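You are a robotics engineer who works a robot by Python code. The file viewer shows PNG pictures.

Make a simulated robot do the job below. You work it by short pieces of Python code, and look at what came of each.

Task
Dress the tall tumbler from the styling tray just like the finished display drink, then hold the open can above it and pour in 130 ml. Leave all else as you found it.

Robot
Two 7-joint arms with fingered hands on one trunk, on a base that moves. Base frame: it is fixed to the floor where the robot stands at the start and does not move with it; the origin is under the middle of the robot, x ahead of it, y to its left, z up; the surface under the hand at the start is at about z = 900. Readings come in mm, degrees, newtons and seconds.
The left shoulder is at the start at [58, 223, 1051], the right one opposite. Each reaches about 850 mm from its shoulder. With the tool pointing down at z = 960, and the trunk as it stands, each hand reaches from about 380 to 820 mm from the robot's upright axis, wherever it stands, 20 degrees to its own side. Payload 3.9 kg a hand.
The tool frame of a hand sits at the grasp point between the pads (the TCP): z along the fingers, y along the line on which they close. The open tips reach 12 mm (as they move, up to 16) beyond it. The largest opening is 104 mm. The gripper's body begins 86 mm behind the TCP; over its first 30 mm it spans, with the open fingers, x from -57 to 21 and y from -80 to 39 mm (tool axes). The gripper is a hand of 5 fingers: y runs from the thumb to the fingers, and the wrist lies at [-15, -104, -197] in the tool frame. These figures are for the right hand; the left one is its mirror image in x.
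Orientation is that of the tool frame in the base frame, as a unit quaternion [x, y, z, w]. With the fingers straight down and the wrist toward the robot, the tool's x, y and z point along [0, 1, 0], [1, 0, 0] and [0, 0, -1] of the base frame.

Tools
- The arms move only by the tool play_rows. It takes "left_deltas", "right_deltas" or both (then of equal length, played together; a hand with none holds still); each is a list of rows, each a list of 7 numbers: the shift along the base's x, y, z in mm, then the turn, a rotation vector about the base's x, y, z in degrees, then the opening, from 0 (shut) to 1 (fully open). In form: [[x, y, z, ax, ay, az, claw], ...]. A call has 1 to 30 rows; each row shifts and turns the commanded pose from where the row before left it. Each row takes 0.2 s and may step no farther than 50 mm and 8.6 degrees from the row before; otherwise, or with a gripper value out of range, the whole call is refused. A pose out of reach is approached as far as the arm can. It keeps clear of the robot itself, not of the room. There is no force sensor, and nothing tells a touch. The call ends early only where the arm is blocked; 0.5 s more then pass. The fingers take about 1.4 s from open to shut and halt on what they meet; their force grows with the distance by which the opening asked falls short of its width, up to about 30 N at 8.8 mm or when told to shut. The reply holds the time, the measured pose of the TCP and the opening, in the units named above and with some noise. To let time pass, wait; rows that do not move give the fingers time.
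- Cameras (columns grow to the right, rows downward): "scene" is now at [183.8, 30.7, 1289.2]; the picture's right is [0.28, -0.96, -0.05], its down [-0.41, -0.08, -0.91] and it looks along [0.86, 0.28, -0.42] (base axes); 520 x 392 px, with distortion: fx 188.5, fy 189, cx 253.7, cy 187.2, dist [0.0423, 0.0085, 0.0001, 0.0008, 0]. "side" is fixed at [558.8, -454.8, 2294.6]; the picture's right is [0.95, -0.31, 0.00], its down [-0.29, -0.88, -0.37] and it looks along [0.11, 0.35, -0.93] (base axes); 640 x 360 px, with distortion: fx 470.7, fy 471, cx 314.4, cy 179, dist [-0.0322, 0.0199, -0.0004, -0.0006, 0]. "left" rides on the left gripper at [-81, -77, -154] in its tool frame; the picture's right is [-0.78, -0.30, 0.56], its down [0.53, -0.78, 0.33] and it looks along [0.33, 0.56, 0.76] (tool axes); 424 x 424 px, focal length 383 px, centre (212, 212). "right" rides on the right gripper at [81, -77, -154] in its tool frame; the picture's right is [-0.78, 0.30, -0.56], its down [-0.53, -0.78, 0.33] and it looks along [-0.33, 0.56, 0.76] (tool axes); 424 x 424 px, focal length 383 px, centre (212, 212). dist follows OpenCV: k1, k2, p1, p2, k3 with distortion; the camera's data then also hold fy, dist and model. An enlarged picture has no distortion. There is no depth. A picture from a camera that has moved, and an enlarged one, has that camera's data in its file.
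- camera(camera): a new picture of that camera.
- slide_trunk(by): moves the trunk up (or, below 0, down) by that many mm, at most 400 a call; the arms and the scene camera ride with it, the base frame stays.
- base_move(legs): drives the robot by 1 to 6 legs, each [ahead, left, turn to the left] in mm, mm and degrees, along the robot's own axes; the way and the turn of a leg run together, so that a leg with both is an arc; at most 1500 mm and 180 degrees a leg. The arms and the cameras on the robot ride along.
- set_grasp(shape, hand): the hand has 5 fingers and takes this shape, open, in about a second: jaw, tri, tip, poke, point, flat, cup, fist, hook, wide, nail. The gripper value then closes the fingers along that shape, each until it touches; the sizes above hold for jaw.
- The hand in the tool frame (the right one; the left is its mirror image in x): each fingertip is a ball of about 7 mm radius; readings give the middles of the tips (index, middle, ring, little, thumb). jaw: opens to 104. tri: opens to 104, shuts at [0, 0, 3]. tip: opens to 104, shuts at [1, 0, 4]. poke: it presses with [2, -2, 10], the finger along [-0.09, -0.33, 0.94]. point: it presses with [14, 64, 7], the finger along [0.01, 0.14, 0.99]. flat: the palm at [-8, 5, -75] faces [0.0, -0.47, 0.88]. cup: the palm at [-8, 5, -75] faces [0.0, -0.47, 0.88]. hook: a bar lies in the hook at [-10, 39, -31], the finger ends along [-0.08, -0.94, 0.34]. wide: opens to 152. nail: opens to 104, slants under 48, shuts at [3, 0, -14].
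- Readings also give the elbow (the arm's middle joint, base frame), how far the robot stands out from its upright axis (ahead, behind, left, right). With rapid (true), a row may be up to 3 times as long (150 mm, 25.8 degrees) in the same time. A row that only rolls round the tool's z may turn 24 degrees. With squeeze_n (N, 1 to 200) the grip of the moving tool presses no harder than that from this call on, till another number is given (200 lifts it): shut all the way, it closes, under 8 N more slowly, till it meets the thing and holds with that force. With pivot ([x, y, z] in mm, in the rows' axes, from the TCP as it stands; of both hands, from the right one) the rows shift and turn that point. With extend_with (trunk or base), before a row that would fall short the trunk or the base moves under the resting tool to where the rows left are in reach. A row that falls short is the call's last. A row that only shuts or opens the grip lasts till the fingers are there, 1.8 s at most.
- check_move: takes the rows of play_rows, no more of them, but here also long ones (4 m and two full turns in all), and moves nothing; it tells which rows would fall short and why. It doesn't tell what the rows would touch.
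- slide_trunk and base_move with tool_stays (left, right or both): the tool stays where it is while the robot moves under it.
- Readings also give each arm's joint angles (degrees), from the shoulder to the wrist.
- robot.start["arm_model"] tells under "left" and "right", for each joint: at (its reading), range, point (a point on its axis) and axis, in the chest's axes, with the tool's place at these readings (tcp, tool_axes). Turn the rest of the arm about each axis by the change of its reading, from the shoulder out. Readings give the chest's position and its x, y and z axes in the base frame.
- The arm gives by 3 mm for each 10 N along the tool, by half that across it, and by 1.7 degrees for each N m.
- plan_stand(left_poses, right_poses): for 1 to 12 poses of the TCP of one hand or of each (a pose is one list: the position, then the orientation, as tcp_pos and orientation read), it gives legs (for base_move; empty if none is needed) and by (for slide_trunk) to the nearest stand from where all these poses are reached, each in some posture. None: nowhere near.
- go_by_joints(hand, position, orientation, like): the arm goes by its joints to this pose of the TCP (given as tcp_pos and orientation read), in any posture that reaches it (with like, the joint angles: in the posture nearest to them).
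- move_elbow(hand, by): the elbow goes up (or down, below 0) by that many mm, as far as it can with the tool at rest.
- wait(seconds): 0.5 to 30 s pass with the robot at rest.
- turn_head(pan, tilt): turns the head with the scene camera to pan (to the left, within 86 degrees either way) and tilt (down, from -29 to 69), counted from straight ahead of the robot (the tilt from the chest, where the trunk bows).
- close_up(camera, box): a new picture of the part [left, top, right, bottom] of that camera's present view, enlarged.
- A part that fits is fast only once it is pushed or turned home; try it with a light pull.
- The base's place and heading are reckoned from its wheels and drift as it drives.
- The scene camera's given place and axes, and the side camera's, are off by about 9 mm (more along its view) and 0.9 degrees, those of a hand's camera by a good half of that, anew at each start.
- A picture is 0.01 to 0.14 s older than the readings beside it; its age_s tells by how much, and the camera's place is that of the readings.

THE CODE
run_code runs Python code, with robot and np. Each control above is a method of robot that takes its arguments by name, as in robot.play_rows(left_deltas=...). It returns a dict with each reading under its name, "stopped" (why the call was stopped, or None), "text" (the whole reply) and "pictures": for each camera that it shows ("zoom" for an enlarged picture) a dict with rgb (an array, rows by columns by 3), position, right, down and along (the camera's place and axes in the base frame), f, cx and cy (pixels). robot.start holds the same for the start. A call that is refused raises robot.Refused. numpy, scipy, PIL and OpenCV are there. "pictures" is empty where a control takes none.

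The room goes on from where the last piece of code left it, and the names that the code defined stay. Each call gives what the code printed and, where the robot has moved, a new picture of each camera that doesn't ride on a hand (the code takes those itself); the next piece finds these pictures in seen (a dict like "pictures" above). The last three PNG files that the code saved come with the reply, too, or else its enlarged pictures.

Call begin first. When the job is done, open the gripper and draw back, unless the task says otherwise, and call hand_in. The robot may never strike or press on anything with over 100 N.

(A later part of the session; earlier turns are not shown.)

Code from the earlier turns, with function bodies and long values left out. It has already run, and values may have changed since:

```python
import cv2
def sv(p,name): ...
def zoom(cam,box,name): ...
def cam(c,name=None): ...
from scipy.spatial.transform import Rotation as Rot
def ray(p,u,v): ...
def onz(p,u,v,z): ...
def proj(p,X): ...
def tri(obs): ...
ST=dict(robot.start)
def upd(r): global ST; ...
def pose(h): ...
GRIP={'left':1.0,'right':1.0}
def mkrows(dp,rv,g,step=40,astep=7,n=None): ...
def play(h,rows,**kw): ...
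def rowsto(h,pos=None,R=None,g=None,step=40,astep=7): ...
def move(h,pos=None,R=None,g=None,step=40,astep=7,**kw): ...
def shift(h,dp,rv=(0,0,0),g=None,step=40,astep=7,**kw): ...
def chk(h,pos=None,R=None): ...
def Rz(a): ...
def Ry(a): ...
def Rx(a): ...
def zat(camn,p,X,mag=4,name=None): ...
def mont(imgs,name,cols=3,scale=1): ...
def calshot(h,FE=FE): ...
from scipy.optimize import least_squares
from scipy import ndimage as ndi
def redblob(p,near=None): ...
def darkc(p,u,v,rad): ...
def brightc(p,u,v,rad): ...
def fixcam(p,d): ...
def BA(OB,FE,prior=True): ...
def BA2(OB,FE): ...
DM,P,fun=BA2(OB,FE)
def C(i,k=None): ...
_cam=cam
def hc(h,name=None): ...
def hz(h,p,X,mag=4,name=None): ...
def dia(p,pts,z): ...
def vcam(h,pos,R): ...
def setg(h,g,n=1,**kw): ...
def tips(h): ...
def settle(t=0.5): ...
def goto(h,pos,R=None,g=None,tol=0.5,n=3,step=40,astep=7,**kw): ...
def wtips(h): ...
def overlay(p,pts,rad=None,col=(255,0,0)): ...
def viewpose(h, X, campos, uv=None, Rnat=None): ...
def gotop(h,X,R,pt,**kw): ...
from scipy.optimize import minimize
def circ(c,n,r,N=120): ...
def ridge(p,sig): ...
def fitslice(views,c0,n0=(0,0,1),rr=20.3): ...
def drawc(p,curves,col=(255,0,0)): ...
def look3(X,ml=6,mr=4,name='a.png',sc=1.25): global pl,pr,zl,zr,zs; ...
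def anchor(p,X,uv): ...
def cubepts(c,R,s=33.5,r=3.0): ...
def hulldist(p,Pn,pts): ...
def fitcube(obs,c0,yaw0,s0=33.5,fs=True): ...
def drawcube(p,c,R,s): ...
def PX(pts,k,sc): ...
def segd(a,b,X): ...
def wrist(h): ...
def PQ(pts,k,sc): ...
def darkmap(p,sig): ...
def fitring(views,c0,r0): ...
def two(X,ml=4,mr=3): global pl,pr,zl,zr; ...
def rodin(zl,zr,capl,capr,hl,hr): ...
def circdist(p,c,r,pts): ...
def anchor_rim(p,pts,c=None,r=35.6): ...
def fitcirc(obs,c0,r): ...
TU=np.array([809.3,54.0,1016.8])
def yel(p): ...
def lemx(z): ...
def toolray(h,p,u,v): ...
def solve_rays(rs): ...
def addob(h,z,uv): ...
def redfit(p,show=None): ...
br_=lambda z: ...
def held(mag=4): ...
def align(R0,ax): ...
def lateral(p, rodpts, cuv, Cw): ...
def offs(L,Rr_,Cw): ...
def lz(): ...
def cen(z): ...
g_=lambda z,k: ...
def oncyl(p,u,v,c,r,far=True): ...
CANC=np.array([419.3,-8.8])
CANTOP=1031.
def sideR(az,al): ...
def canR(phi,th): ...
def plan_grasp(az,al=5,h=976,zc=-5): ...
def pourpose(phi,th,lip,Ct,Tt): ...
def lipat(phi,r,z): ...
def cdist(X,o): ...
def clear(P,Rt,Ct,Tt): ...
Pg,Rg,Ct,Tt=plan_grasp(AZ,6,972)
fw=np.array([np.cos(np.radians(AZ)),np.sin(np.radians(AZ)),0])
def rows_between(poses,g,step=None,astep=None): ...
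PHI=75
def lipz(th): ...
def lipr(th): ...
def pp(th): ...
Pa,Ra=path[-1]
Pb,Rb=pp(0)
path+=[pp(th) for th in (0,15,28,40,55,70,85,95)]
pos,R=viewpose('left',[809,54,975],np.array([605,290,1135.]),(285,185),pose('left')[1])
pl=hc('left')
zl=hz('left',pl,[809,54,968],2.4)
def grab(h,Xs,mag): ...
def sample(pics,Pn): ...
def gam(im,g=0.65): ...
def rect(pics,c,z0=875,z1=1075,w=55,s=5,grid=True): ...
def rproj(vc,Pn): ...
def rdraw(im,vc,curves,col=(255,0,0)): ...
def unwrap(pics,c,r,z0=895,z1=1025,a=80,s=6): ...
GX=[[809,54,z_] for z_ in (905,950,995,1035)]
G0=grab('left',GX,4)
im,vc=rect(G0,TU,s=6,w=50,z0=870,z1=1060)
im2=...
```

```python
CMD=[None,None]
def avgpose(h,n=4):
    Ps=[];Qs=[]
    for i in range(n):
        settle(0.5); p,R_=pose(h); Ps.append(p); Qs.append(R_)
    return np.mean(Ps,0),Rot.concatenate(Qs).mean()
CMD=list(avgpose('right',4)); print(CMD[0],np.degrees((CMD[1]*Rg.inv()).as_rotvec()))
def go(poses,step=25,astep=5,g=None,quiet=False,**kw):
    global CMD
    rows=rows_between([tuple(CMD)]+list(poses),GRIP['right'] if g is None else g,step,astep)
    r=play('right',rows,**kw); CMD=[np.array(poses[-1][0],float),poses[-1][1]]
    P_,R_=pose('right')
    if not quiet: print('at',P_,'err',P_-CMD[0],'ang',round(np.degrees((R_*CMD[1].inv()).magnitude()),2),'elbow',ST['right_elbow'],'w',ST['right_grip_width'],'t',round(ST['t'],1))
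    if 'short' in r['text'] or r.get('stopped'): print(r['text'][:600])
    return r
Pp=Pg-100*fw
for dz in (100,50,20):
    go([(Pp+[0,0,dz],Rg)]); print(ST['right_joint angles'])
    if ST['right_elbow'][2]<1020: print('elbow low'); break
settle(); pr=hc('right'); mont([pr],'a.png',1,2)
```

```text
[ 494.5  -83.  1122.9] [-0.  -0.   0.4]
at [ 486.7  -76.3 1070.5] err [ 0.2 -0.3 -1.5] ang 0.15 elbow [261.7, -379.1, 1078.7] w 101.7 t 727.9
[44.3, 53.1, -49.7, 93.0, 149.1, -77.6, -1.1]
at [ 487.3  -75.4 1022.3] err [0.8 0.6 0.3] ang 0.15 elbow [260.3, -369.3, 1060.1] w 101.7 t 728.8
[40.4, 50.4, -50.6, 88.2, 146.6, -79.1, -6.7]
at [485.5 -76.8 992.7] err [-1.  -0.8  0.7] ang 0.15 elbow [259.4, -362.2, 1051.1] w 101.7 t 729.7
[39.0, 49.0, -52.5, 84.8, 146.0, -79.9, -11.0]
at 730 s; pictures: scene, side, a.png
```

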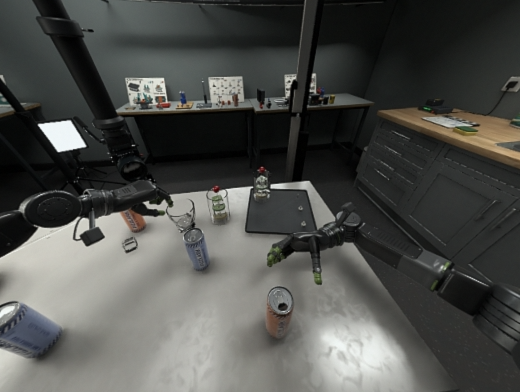

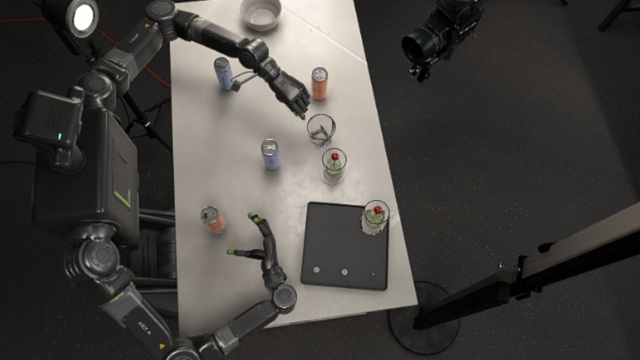

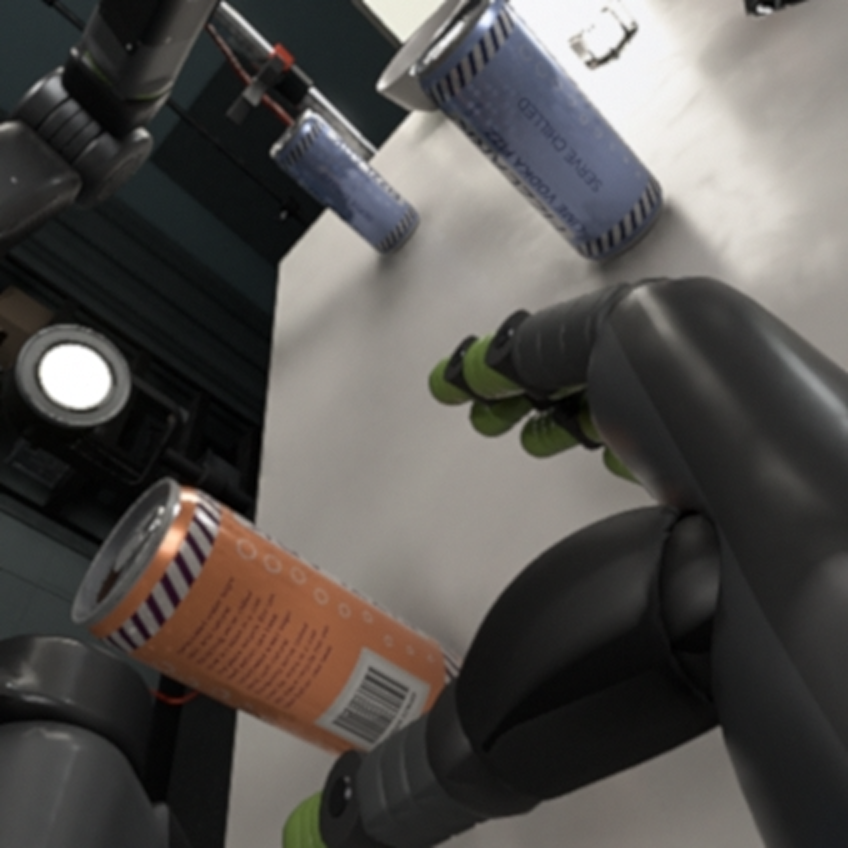

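```python
go([(Pp,Rg)]); go([(Pg-50*fw,Rg)],step=15); settle()
def cancurves(top,Rc):
    t=np.linspace(0,2*np.pi,200,endpoint=False)
    cv_=[top+Rc.apply(np.stack([r*np.cos(t),r*np.sin(t),np.full_like(t,h)],1)) for r,h in [(24.5,0),(26.6,-13),(26.6,-60),(26.6,-126)]]
    return cv_
pr=hc('right'); zr=hz('right',pr,[*CANC,1000],2.2)
cur=cancurves(np.array([*CANC,CANTOP]),canR(180,0))
ps=_cam('scene'); zs=zat('scene',ps,[450,-40,980],3)
mont([drawc(pr,cur,(0,255,255)),drawc(zr,cur,(0,255,255))],'a.png',2,2); mont([br_(zs)],'b.png',1,2)
```

```text
at [485.3 -76.7 972.8] err [-1.2 -0.7  0.8] ang 0.15 elbow [262.2, -356.3, 1041.7] w 101.7 t 730.9
at [450.4 -42.8 973.4] err [-0.7 -2.2  1.4] ang 0.15 elbow [236.7, -363.7, 1040.8] w 101.7 t 732.1
at 733 s; pictures: scene, side, a.png, b.png
```

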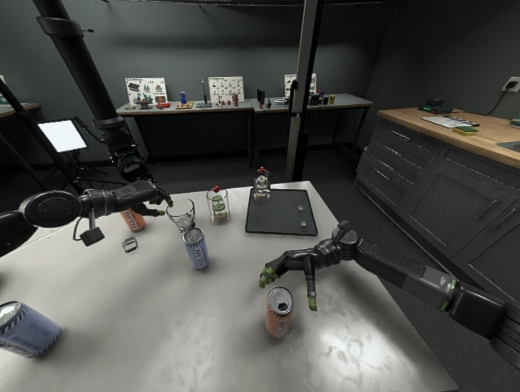

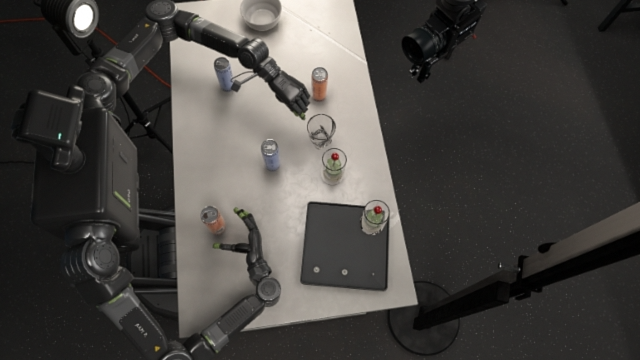

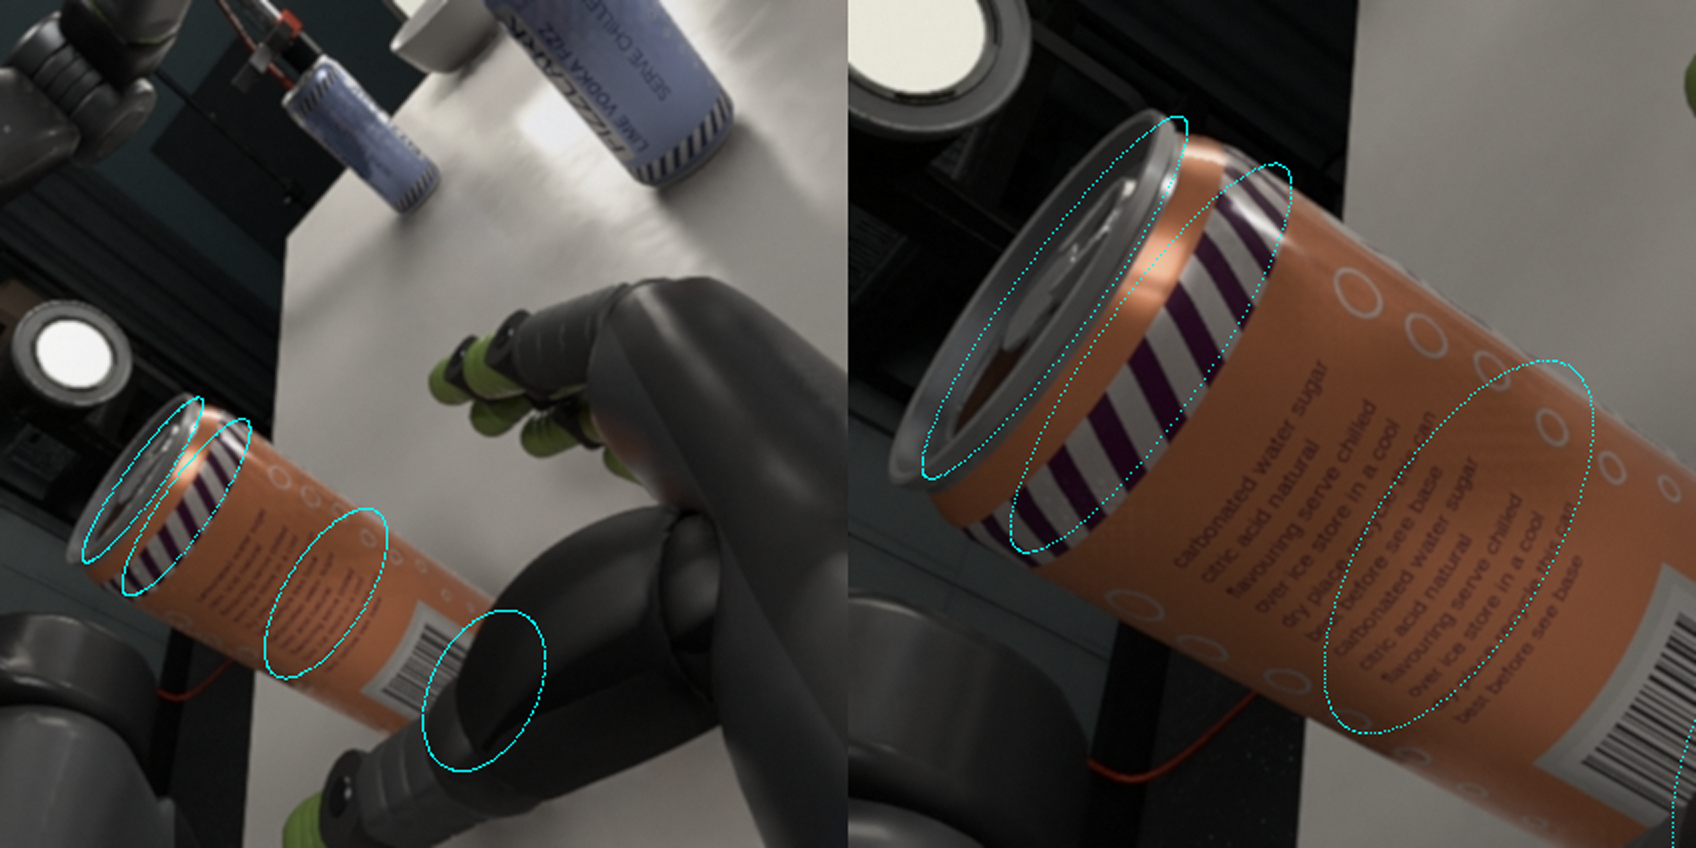

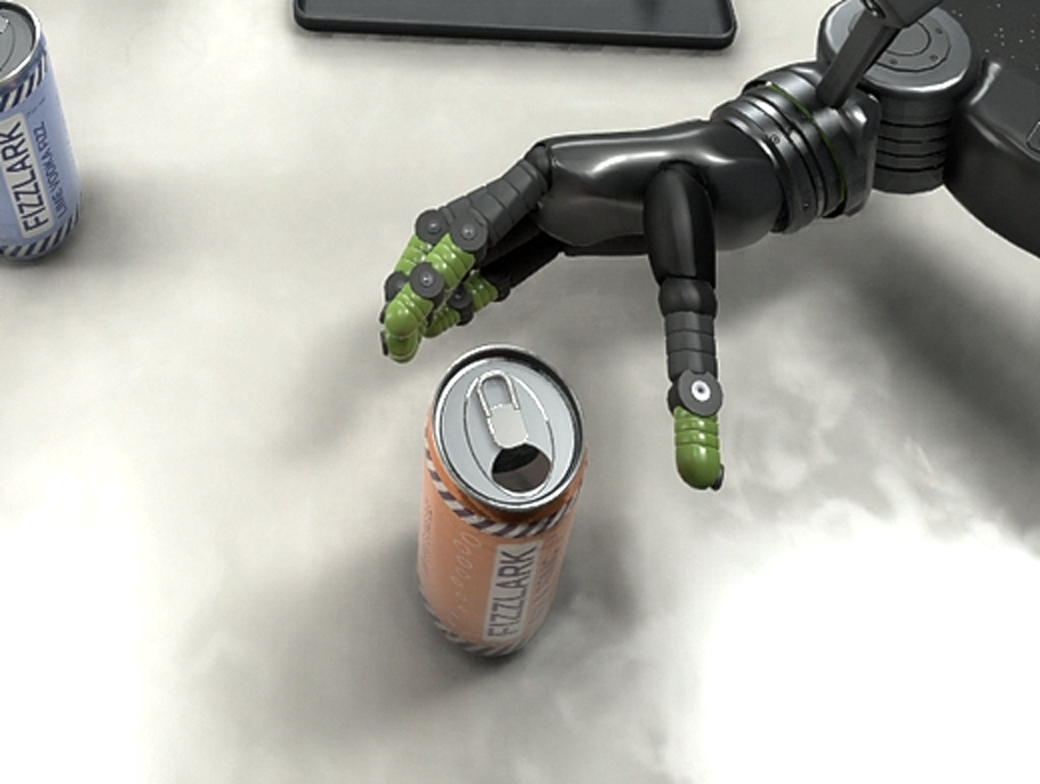

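```python
yt=Rg.apply([0,1,0]); Pg2=Pg-1.5*yt-1.0*fw+[0,0,2]
go([(Pg2,Rg)],step=12); setg('right',0.63,3,squeeze_n=12); settle()
print(tips('right'),ST['right_grip_width'])
pr=hc('right'); zr=hz('right',pr,[*CANC,990],1.8)
ps=_cam('scene'); zs=zat('scene',ps,[425,-15,990],4.5)
mont([br_(zr),br_(zs)[:, 48:472]],'a.png',2,2)
```

```text
at [414.5  -8.3 974.8] err [-0.9 -1.3  0.8] ang 0.15 elbow [220.1, -368.2, 1039.3] w 101.7 t 734.2
[[  5.5  39.3   4.9]
 [-10.7  40.2   3.7]
 [-28.1  39.7   0. ]
 [-42.5  41.2 -12.5]
 [  0.2 -41.2   4.7]] 68.4
at 736 s; pictures: scene, side, a.png
```

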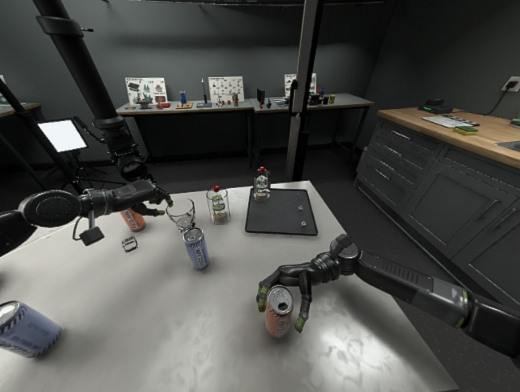

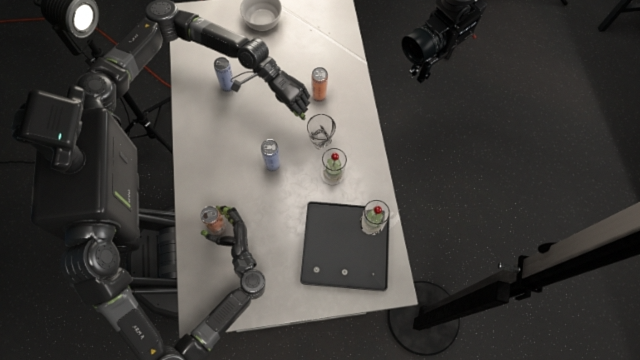

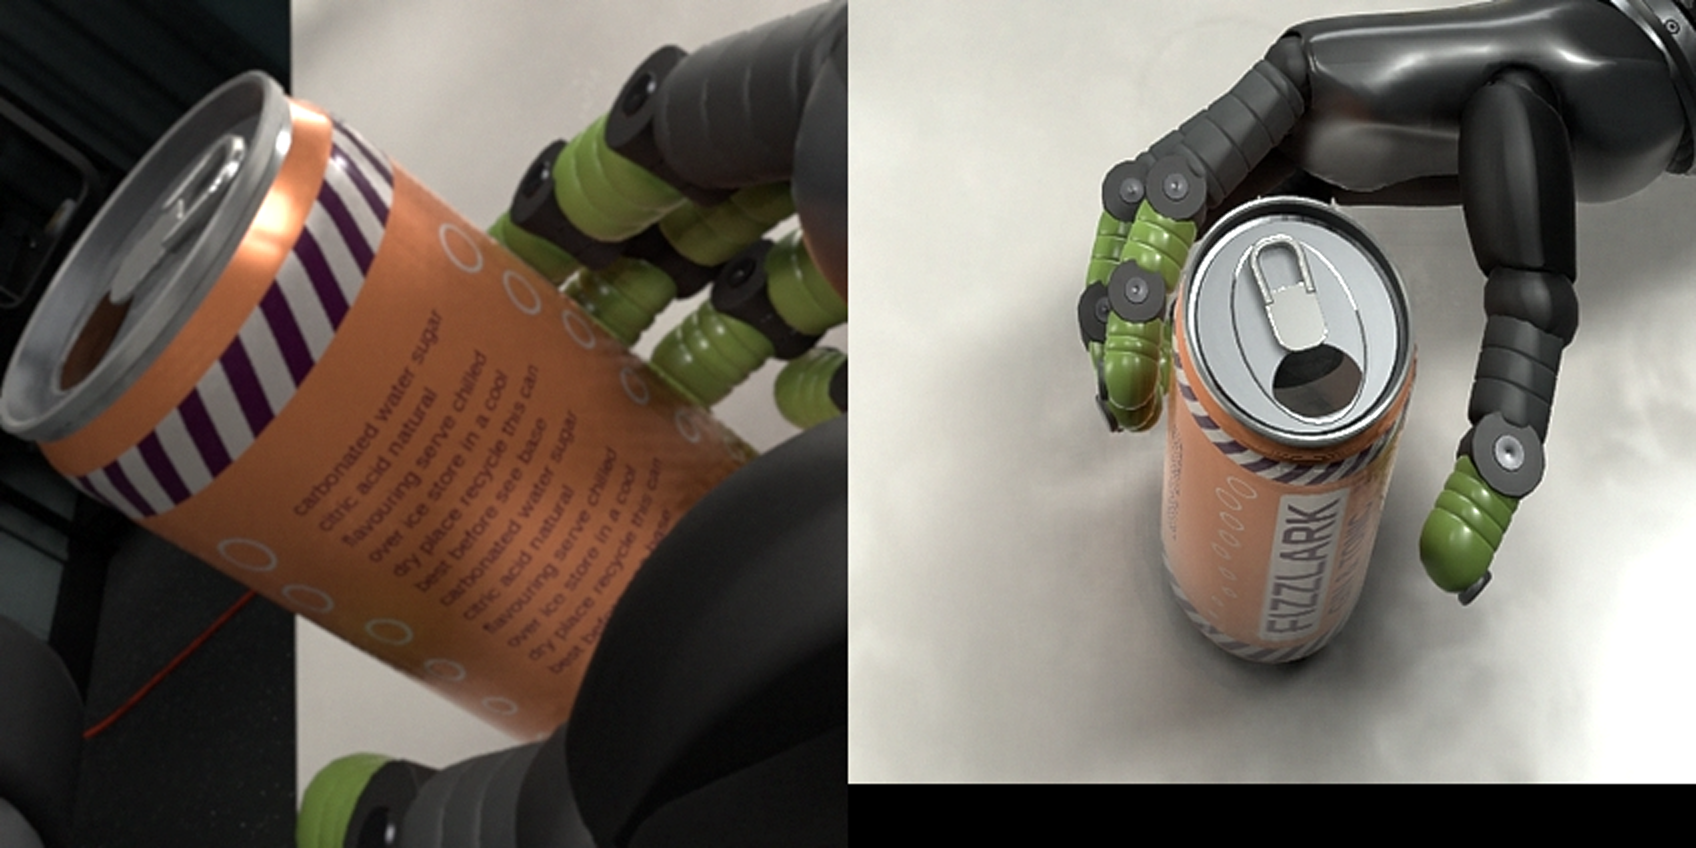

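```python
def fitcyl(p,pts,c0,r=26.65):
    rays=[ray(p,u,v) for u,v in pts]
    def res(c):
        out=[]
        for o,d in rays:
            n=np.cross(d,[0,0,1.]); n/=np.linalg.norm(n); out.append(abs((np.array([c[0],c[1],0])-o)@n)-r)
        return out
    s=least_squares(res,c0); return s.x,s.fun
c,f=fitcyl(zr,np.array([(395,160),(560,292),(750,455),(150,520),(300,612),(520,740)])/2,CANC); P_,R_=pose('right')
print(c,f,'in tool',R_.inv().apply(np.array([*c,P_[2]])-P_))
RIM=np.array([(252,74),(175,110),(95,205),(25,330),(4,410),(30,430),(100,375),(200,260),(262,160),(278,105)])/2
def fitrim(p,pts,x0,r=24.4):
    def res(x):
        uv=proj(p,circ(x,[0,0,1],r,720)); return [np.min(np.linalg.norm(uv-q,axis=1)) for q in pts]
    s=least_squares(res,x0,diff_step=1e-4); return s.x,s.fun
x,f=fitrim(zr,RIM,[*c,1034]); print(x,f,'in tool',R_.inv().apply(x-P_))
W=wtips('right'); a=anchor(zs,W[4],PX([(1458,553)],2,2)[0]+[424,0]); 
print(proj(a,W[0])*2+[848-96,0], proj(a,x)*2+[848-96,0])
```

```text
[415.8  -3.7] [ 0.5  0.4 -0.9 -0.2  0.2 -0. ] in tool [0.3 4.2 2.6]
[ 420.7  -18.  1036.1] [4.6 5.5 5.  1.  2.5 0.5 0.2 1.7 2.2 0.9] in tool [ 59.7  -2.4 -17.3]
[1139.5  365.7] [1345.6  278. ]
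at 736 s; pictures: none, as the robot has not moved
```

```python
Pg3=Pg2+4.0*yt+6.5*fw
go([(Pg3,Rg)],step=5); setg('right',0.56,2); settle()
ps=_cam('scene'); zs0=zat('scene',ps,[425,-15,990],4.5); pr0=hc('right')
setg('right',0.45,2,squeeze_n=6); setg('right',0.0,1,squeeze_n=14); settle(1.0)
print(tips('right'),ST['right_grip_width'])
pr=hc('right'); ps=_cam('scene'); zs=zat('scene',ps,[425,-15,990],4.5)
mont([br_(pr0),br_(zs0)[:, 48:472],br_(pr),br_(zs)[:, 48:472]],'a.png',2,1.5)
```

```text
at [413.   -0.4 973.9] err [-0.6 -0.8 -0.1] ang 0.15 elbow [223.1, -367.7, 1040.2] w 68.4 t 737.2
[[  5.9  15.    1.4]
 [-10.9  15.2   2.8]
 [-27.3  23.7  -0.4]
 [-42.9  26.  -12.1]
 [  1.9 -16.3   1.1]] 27.3
at 742 s; pictures: scene, side, a.png
```

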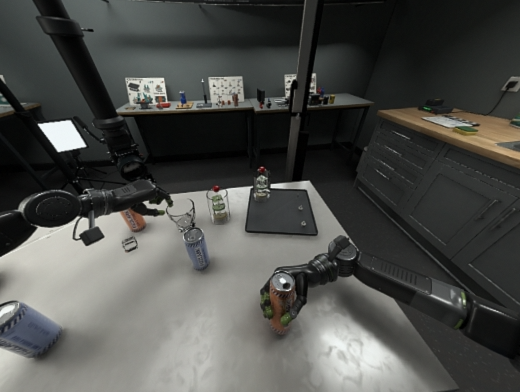

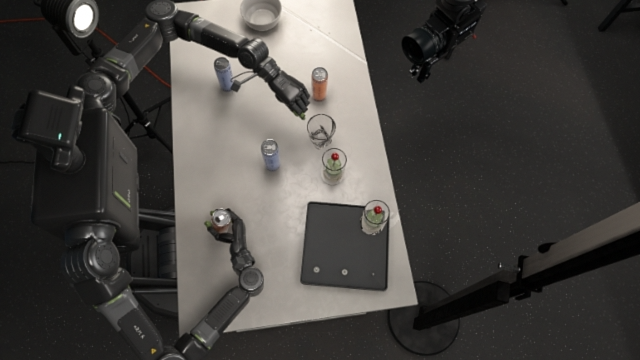

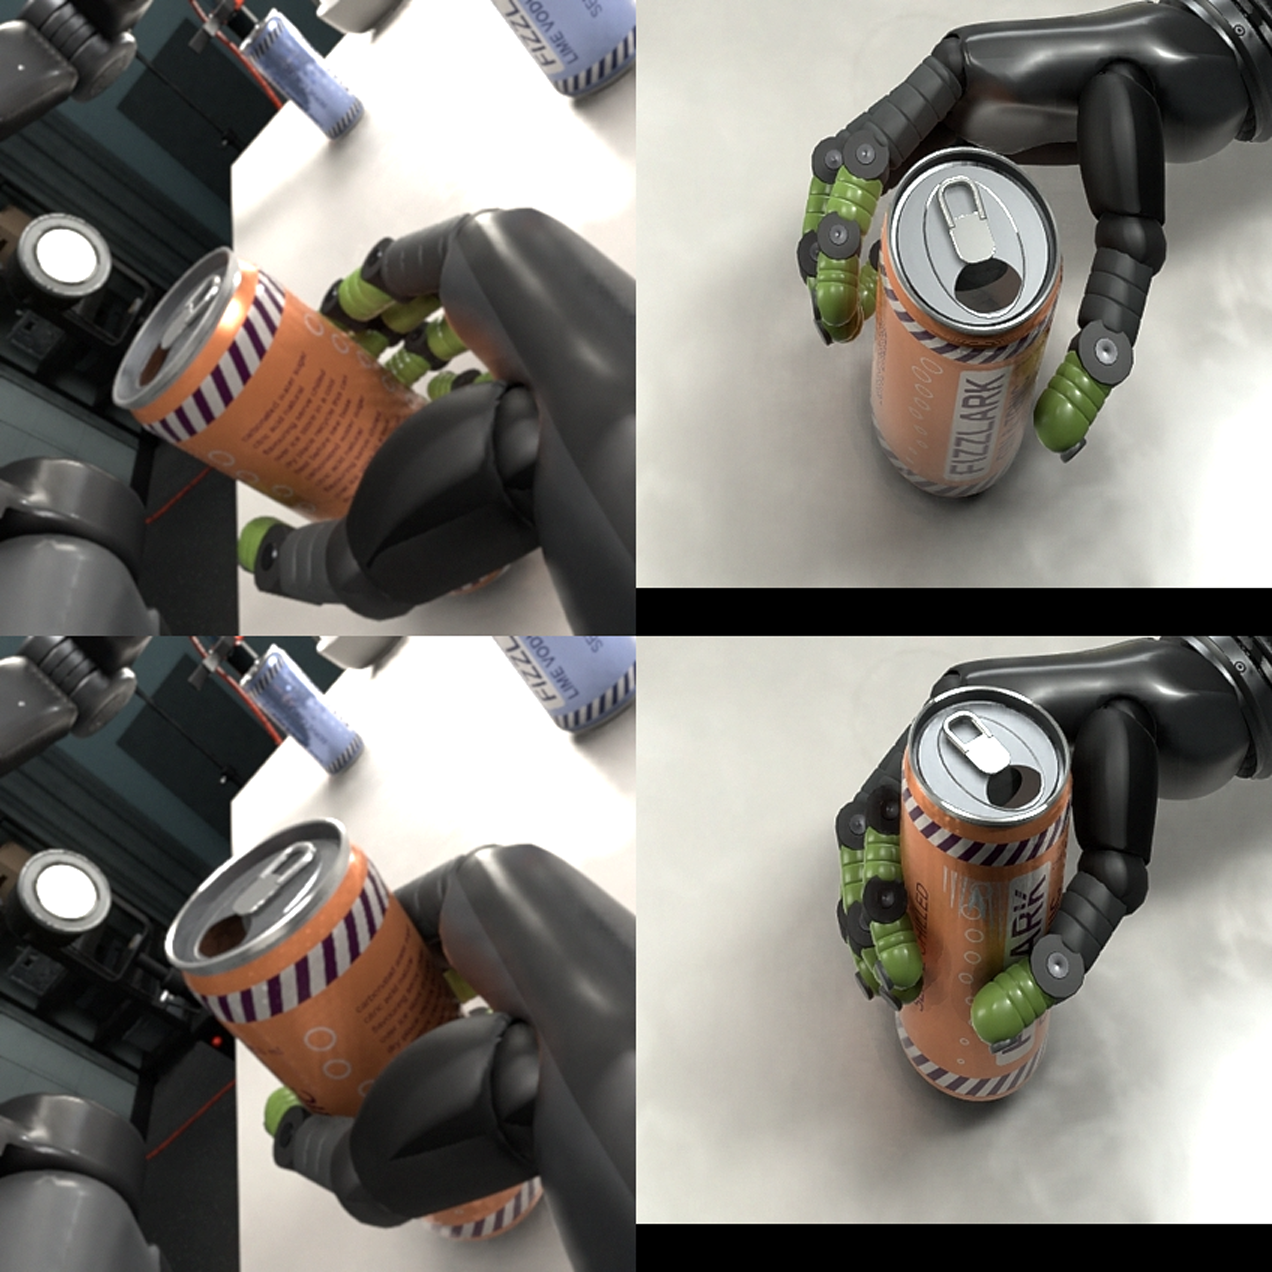

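```python
pr=hc('right'); r=robot.close_up(camera='right',box=[90,100,330,340]); zr=fixcam(r['pictures']['zoom'],DM['right'])
mont([gam(pr['rgb']),gam(zr['rgb'])],'a.png',2,2)
pd=_cam('side'); zd=zat('side',pd,[430,-15,980],6); mont([br_(zd)],'b.png',1,1.5)
print(tips('right'),ST['right_grip_width'])
```

```text
[[  5.9  15.    1.4]
 [-10.9  15.2   2.8]
 [-27.3  23.7  -0.4]
 [-42.9  26.  -12.1]
 [  1.9 -16.3   1.1]] 27.3
at 742 s; pictures: a.png, b.png
```

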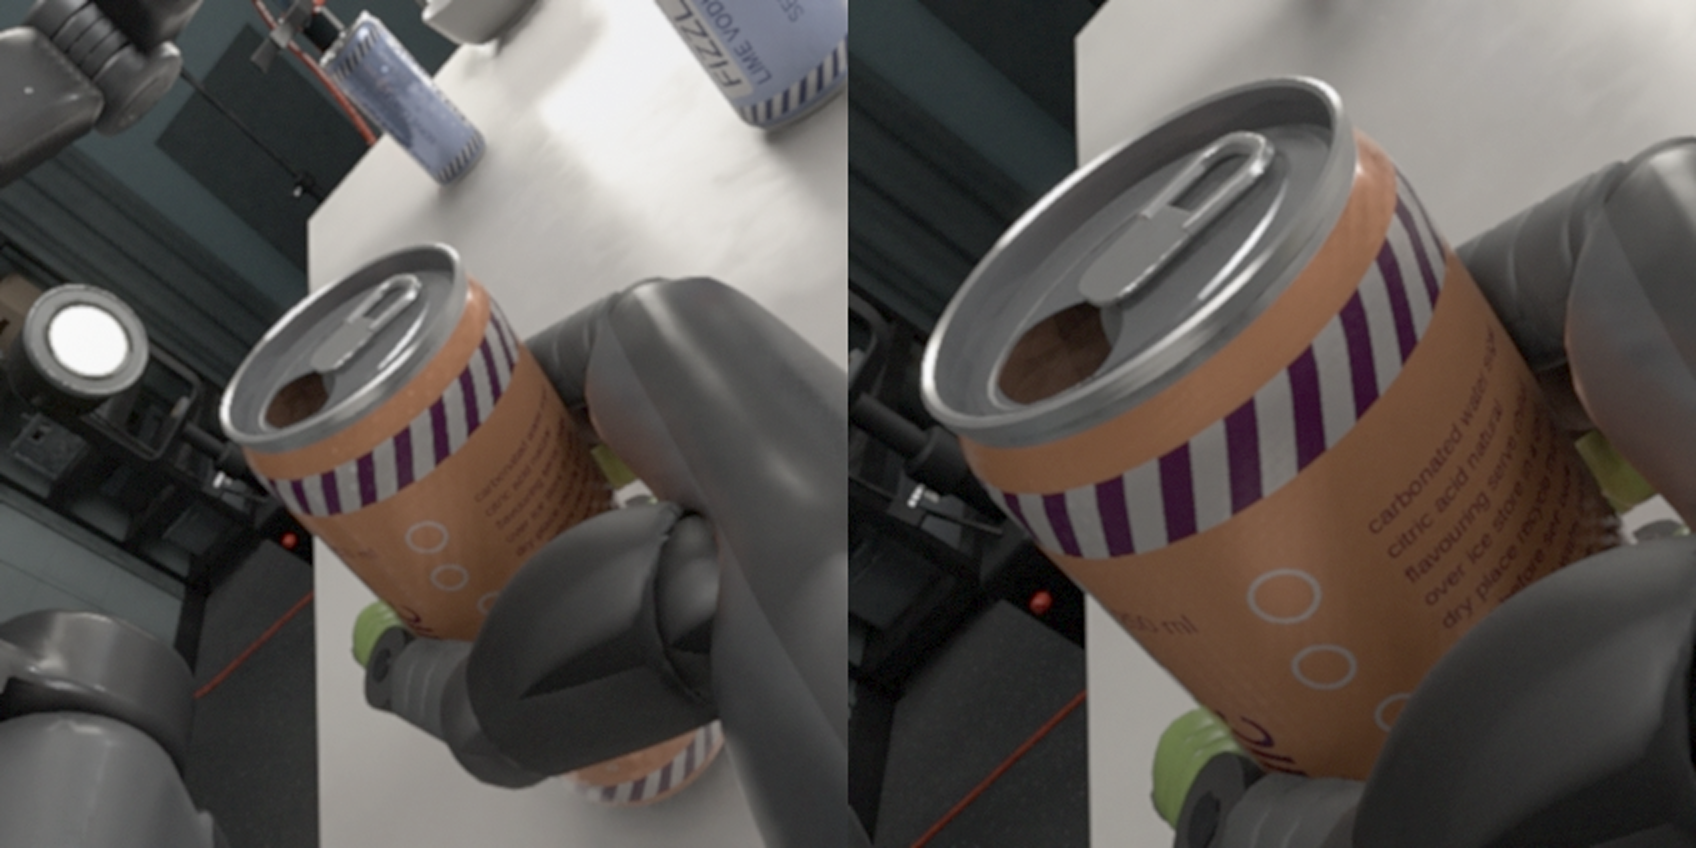

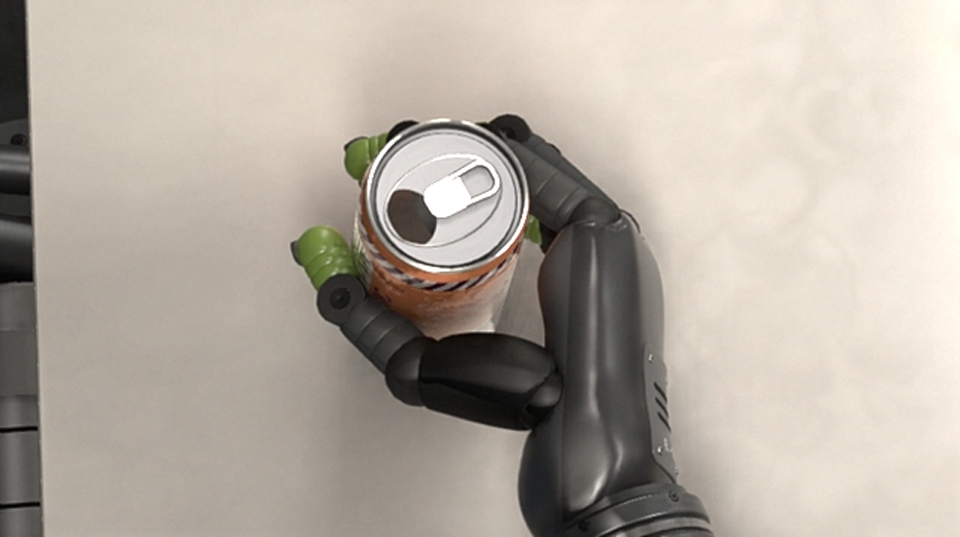

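```python
def axR(a,b):
    z=np.array([np.tan(np.radians(a)),np.tan(np.radians(b)),1.]); return z/np.linalg.norm(z)
def fitcan(rim,sil,bot,x0,Rb=None,rr=24.3,rb=26.65):
    # rim/sil/bot: lists of (pic, pts); x = top centre, two tilt angles about frame Rb
    Rb=Rot.identity() if Rb is None else Rb
    def res(x):
        ax=Rb.apply(axR(x[3],x[4])); out=[]
        for lst,h,r,w in ((rim,0,rr,1.),(bot,-127.5,26.0,0.4)):
            for p,pts in lst:
                Pn=circ(x[:3]+h*ax,ax,r,1440); uv=proj(p,Pn); D=np.linalg.norm(x[:3]+h*ax-p['position'])/p['f']
                out+=[np.min(np.linalg.norm(uv-q,axis=1))*D*w for q in pts]
        for p,pts in sil:
            for q in pts:
                o,d=ray(p,*q); n=np.cross(d,ax); n/=np.linalg.norm(n); out.append(abs((x[:3]-o)@n)-rb)
        return np.array(out)
    s=minimize(lambda x:(res(x)**2).sum(),x0,method='Powell',options={'xtol':1e-2,'ftol':1e-5})
    s=minimize(lambda x:(res(x)**2).sum(),s.x,method='Nelder-Mead',options={'initial_simplex':np.vstack([s.x,s.x+np.eye(5)*1.0]),'xatol':0.01,'fatol':1e-5,'maxiter':2000})
    return s.x[:3],Rb.apply(axR(*s.x[3:])),res(s.x)
rim=PQ([(1310,80),(1220,97),(1100,160),(1000,255),(940,345),(932,395),(990,422),(1100,392),(1210,305),(1300,210),(1338,130)],1,2)
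sil=PQ([(1450,255),(1530,370),(1610,505),(1040,555),(1120,630),(1200,705)],1,2)
bot=np.array([(580,790),(640,806),(700,775),(722,740)])/2
top,ax,f=fitcan([(zr,rim)],[(zr,sil)],[(pr,bot)],np.array([445,-30,1034,10,-8.])); P_,R_=pose('right')
print(top,ax*100,'tilt',np.degrees(np.arccos(ax[2])),f); print('bottom',top-134*ax,'tool: top',R_.inv().apply(top-P_),'axis',R_.inv().apply(ax)*100)
def onplane(p,u,v,X,n):
    o,d=ray(p,u,v); return o+d*((X-o)@n)/(d@n)
a=onplane(zr,*PQ([(1000,385)],1,2)[0],top-4*ax,ax); b=onplane(zr,*PQ([(1265,140)],1,2)[0],top-2.5*ax,ax); m=a-b; m-=ax*(m@ax); m/=np.linalg.norm(m); print('mouth',m,np.degrees(np.arctan2(m[1],m[0])),R_.inv().apply(m))
```

```text
[ 447.2  -28.3 1034.9] [21.7 -8.  97.3] tilt 13.360965628874325 [ 0.7  0.   0.3  0.2  0.2  0.2  0.2  0.6  0.3  0.1  0.3  0.4  0.2  0.2  0.  -0.5  0.  -0.5  0.5  0.1 -0.3]
bottom [418.1 -17.5 904.5] tool: top [ 55.8   5.1 -50.1] axis [ 94.5  10.  -31. ]
mouth [-1.  -0.1  0.2] -171.91271984442326 [ 0.3 -0.8  0.6]
at 742 s; pictures: none, as the robot has not moved
```

```python
w=np.cross(ax,[0,0,1.]); dR=Rot.from_rotvec(w/np.linalg.norm(w)*np.arcsin(np.linalg.norm(w))); B=top-134*ax
poses=[]
for t in np.linspace(0.125,1,8):
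    Rk=Rot.from_rotvec(dR.as_rotvec()*t); poses.append((B+Rk.apply(CMD[0]-B)+[0,0,2*t],Rk*CMD[1]))
GRASP0=(CMD[0].copy(),CMD[1]); go(poses); settle()
def rz(box=[90,100,330,340]):
    r=robot.close_up(camera='right',box=box); return fixcam(r['pictures']['zoom'],DM['right'])
ims=[]
for i in range(3):
    ims.append(gam(rz()['rgb'])); print(tips('right').ravel(),ST['right_grip_width']); 
    if i<2: settle(4)
pr=hc('right'); ps=_cam('scene'); zs=zat('scene',ps,[425,-15,990],4.5); pd=_cam('side'); zd=zat('side',pd,[430,-15,980],6)
mont(ims+[gam(pr['rgb']),br_(zs)[:,48:472],br_(zd)[:,108:532]],'a.png',3,1.25)
```

```text
at [397.6   3.8 971. ] err [-1.2 -2.1 -0.7] ang 0.3 elbow [209.2, -380.8, 1051.4] w 26.5 t 743.8
[  5.8  14.9   2.3 -10.5  13.8   2.4 -27.5  23.2  -1.  -41.1  27.2 -11.6   0.6 -16.1   1.4] 26.7
[  5.8  14.9   2.3 -10.5  13.8   2.4 -27.2  21.9  -0.8 -41.6  26.  -11.5   1.1 -16.7   1.5] 26.1
[  5.9  16.2   3.  -10.5  13.8   2.4 -27.7  20.9  -0.5 -41.6  26.  -11.5   0.7 -16.    1.9] 25.0
at 752 s; pictures: scene, side, a.png
```

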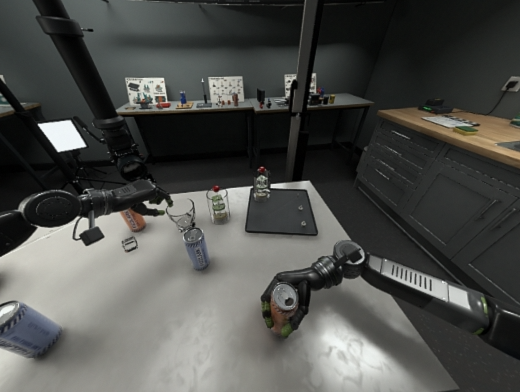

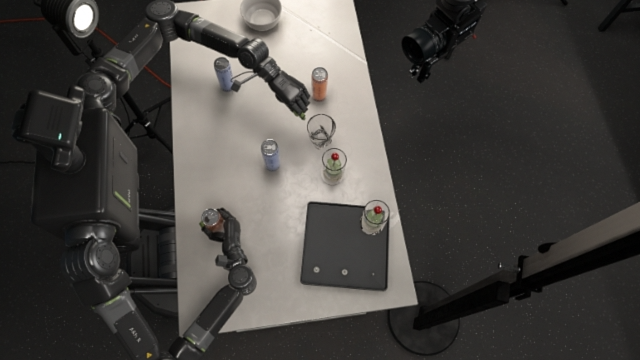

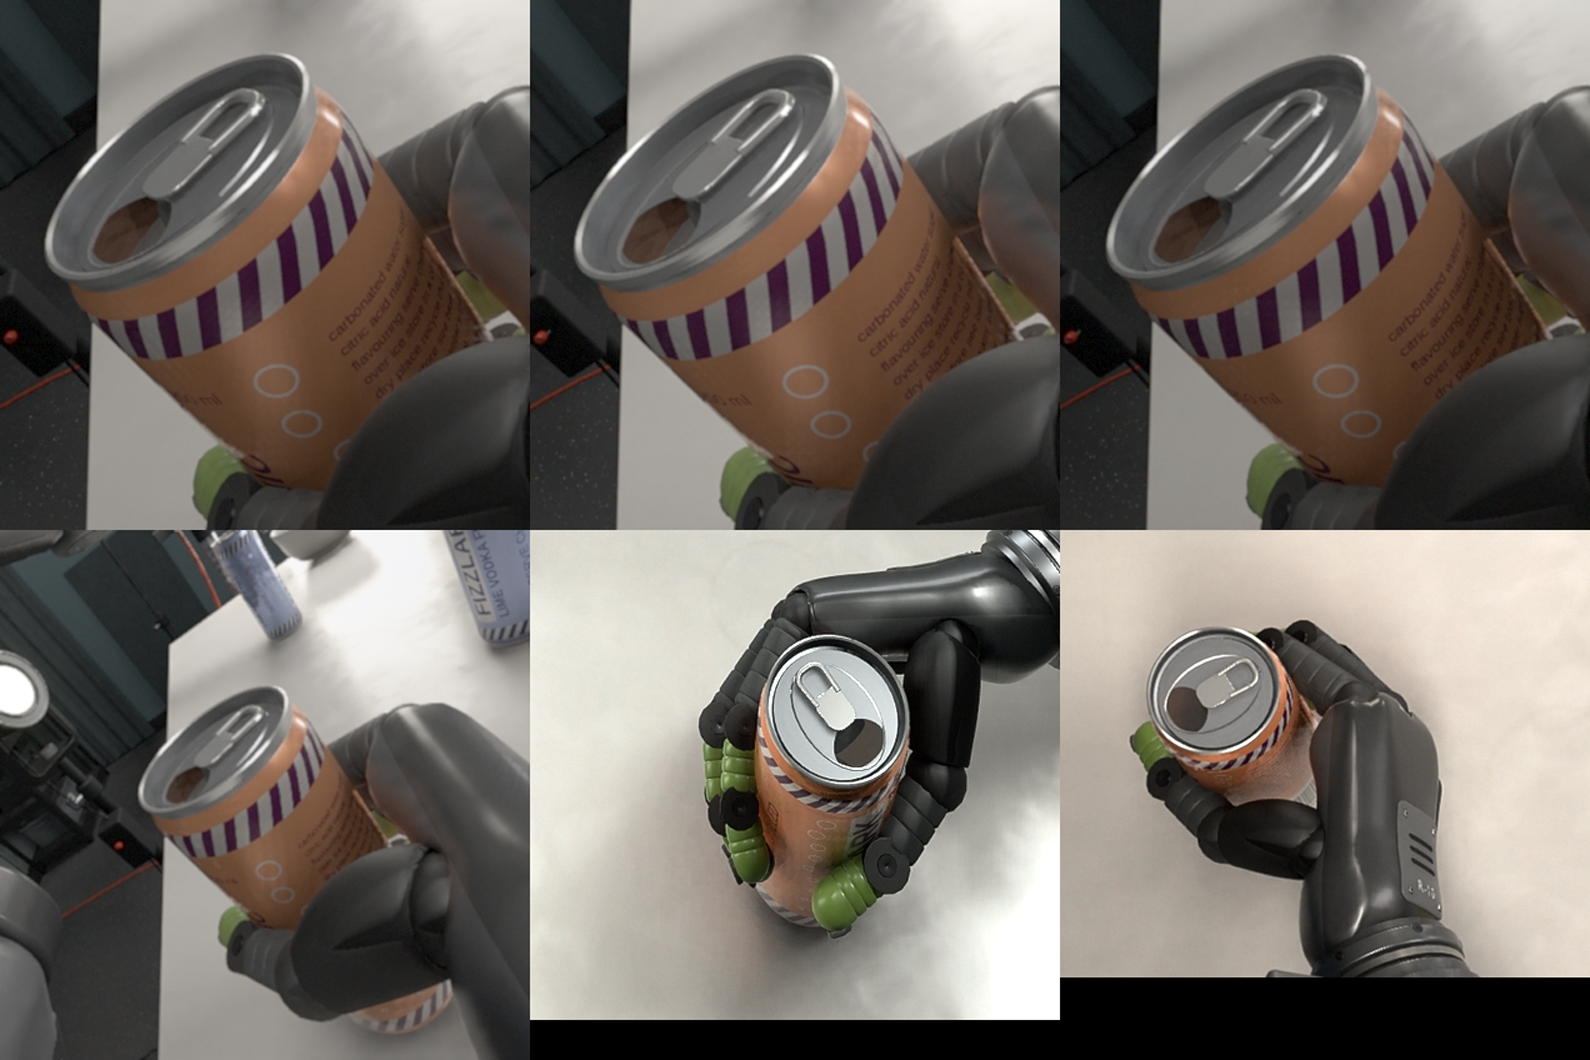

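```python
def track(z0,z1):
    a=cv2.cvtColor(np.asarray(z0['rgb']).astype(np.uint8),cv2.COLOR_RGB2GRAY); b=cv2.cvtColor(np.asarray(z1['rgb']).astype(np.uint8),cv2.COLOR_RGB2GRAY)
    out=[]
    for (x,y) in TP:
        t=a[y-22:y+22,x-22:x+22]; R_=cv2.matchTemplate(b[max(y-50,0):y+50,max(x-50,0):x+50],t,cv2.TM_CCOEFF_NORMED); _,mx,_,l=cv2.minMaxLoc(R_)
        out.append((l[0]+max(x-50,0)+22-x,l[1]+max(y-50,0)+22-y,round(mx,2)))
    return out
TP=[(140,270),(265,180),(230,322)]
Z0=rz()
go([(CMD[0]+[0,0,20],CMD[1])],step=5); settle(); print(track(Z0,rz()))
for i in range(3): settle(5); print(track(Z0,rz()),ST['right_grip_width'])
pr=hc('right'); zr=rz(); ps=_cam('scene'); zs=zat('scene',ps,[425,-15,1010],4.5)
mont([gam(pr['rgb']),gam(zr['rgb'])],'a.png',2,2)
```

```text
at [398.    2.3 992. ] err [-0.8 -3.6  0.3] ang 0.3 elbow [213.7, -382.9, 1061.9] w 25.0 t 753.6
[(2, 4, 0.99), (1, 3, 0.99), (2, 3, 0.95)]
[(-2, 4, 0.98), (-4, 2, 0.99), (-1, 2, 0.92)] 24.1
[(-4, 3, 0.97), (-6, 2, 0.99), (-2, 2, 0.89)] 24.5
[(-7, 3, 0.94), (-10, 2, 0.96), (-4, 1, 0.84)] 24.1
at 769 s; pictures: scene, side, a.png
```

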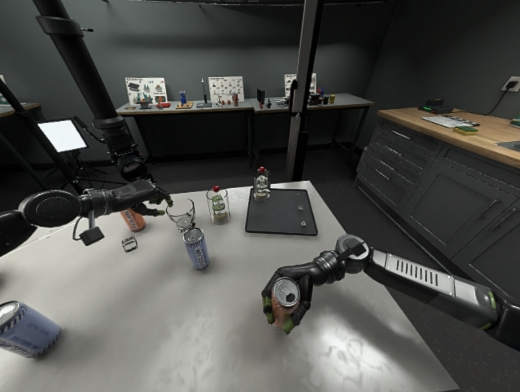

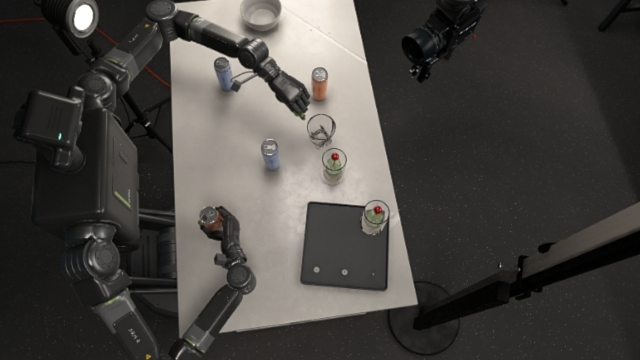

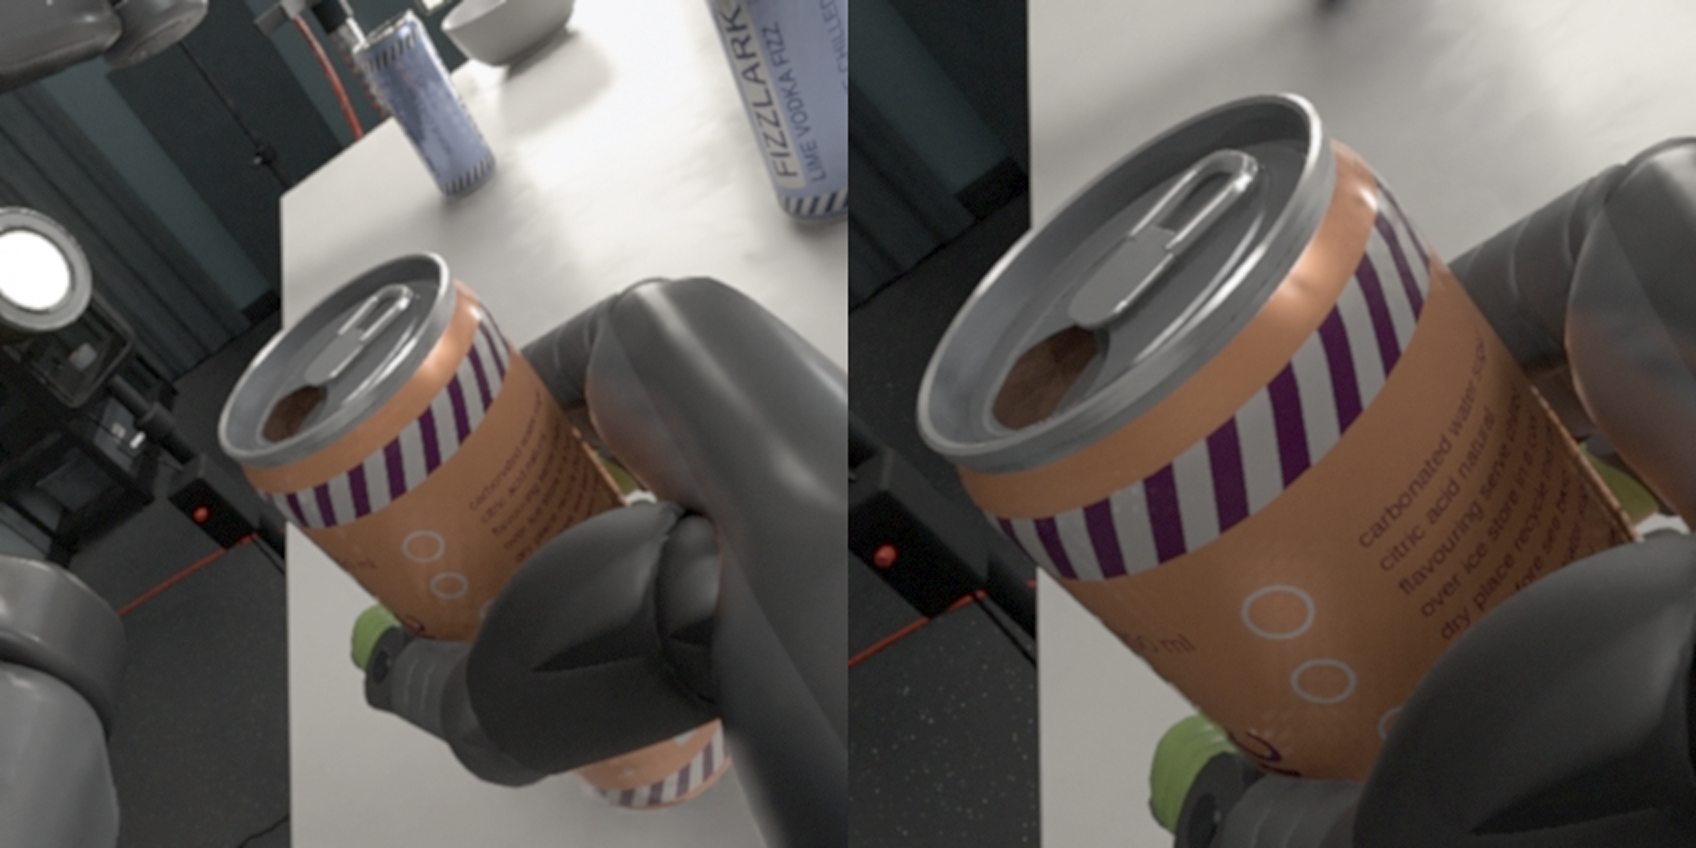

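```python
Z0=rz(); setg('right',0.0,2,squeeze_n=20); settle(1); print(track(Z0,rz()),ST['right_grip_width'])
ims=[]
for i in range(4):
    Z0=rz(); settle(8); z=rz(); print(track(Z0,z),ST['right_grip_width']); ims.append(gam(z['rgb']))
print(tips('right'))
pr=hc('right'); ps=_cam('scene'); zs=zat('scene',ps,[425,-15,1010],4.5); pd=_cam('side'); zd=zat('side',pd,[430,-15,1000],6)
mont(ims[1:]+[gam(pr['rgb']),br_(zs)[:,48:472],br_(zd)[:,108:532]],'a.png',3,1.25)
```

```text
[(0, -1, 0.99), (-2, -2, 1.0), (1, -2, 0.96)] 23.1
[(-5, 3, 0.98), (-6, 2, 0.99), (-3, 1, 0.94)] 22.3
[(-2, 0, 0.99), (-3, -1, 0.99), (-1, 0, 0.94)] 22.8
[(0, -3, 0.99), (0, -2, 0.99), (0, -2, 0.96)] 22.6
[(0, 0, 0.99), (-1, -1, 0.99), (1, 0, 0.97)] 22.8
[[  4.5  15.5   2.9]
 [-10.9   9.4  -0.4]
 [-26.7  15.9  -1.9]
 [-43.4  24.7 -12. ]
 [ -0.6 -15.3   0.5]]
at 803 s; pictures: scene, side, a.png
```

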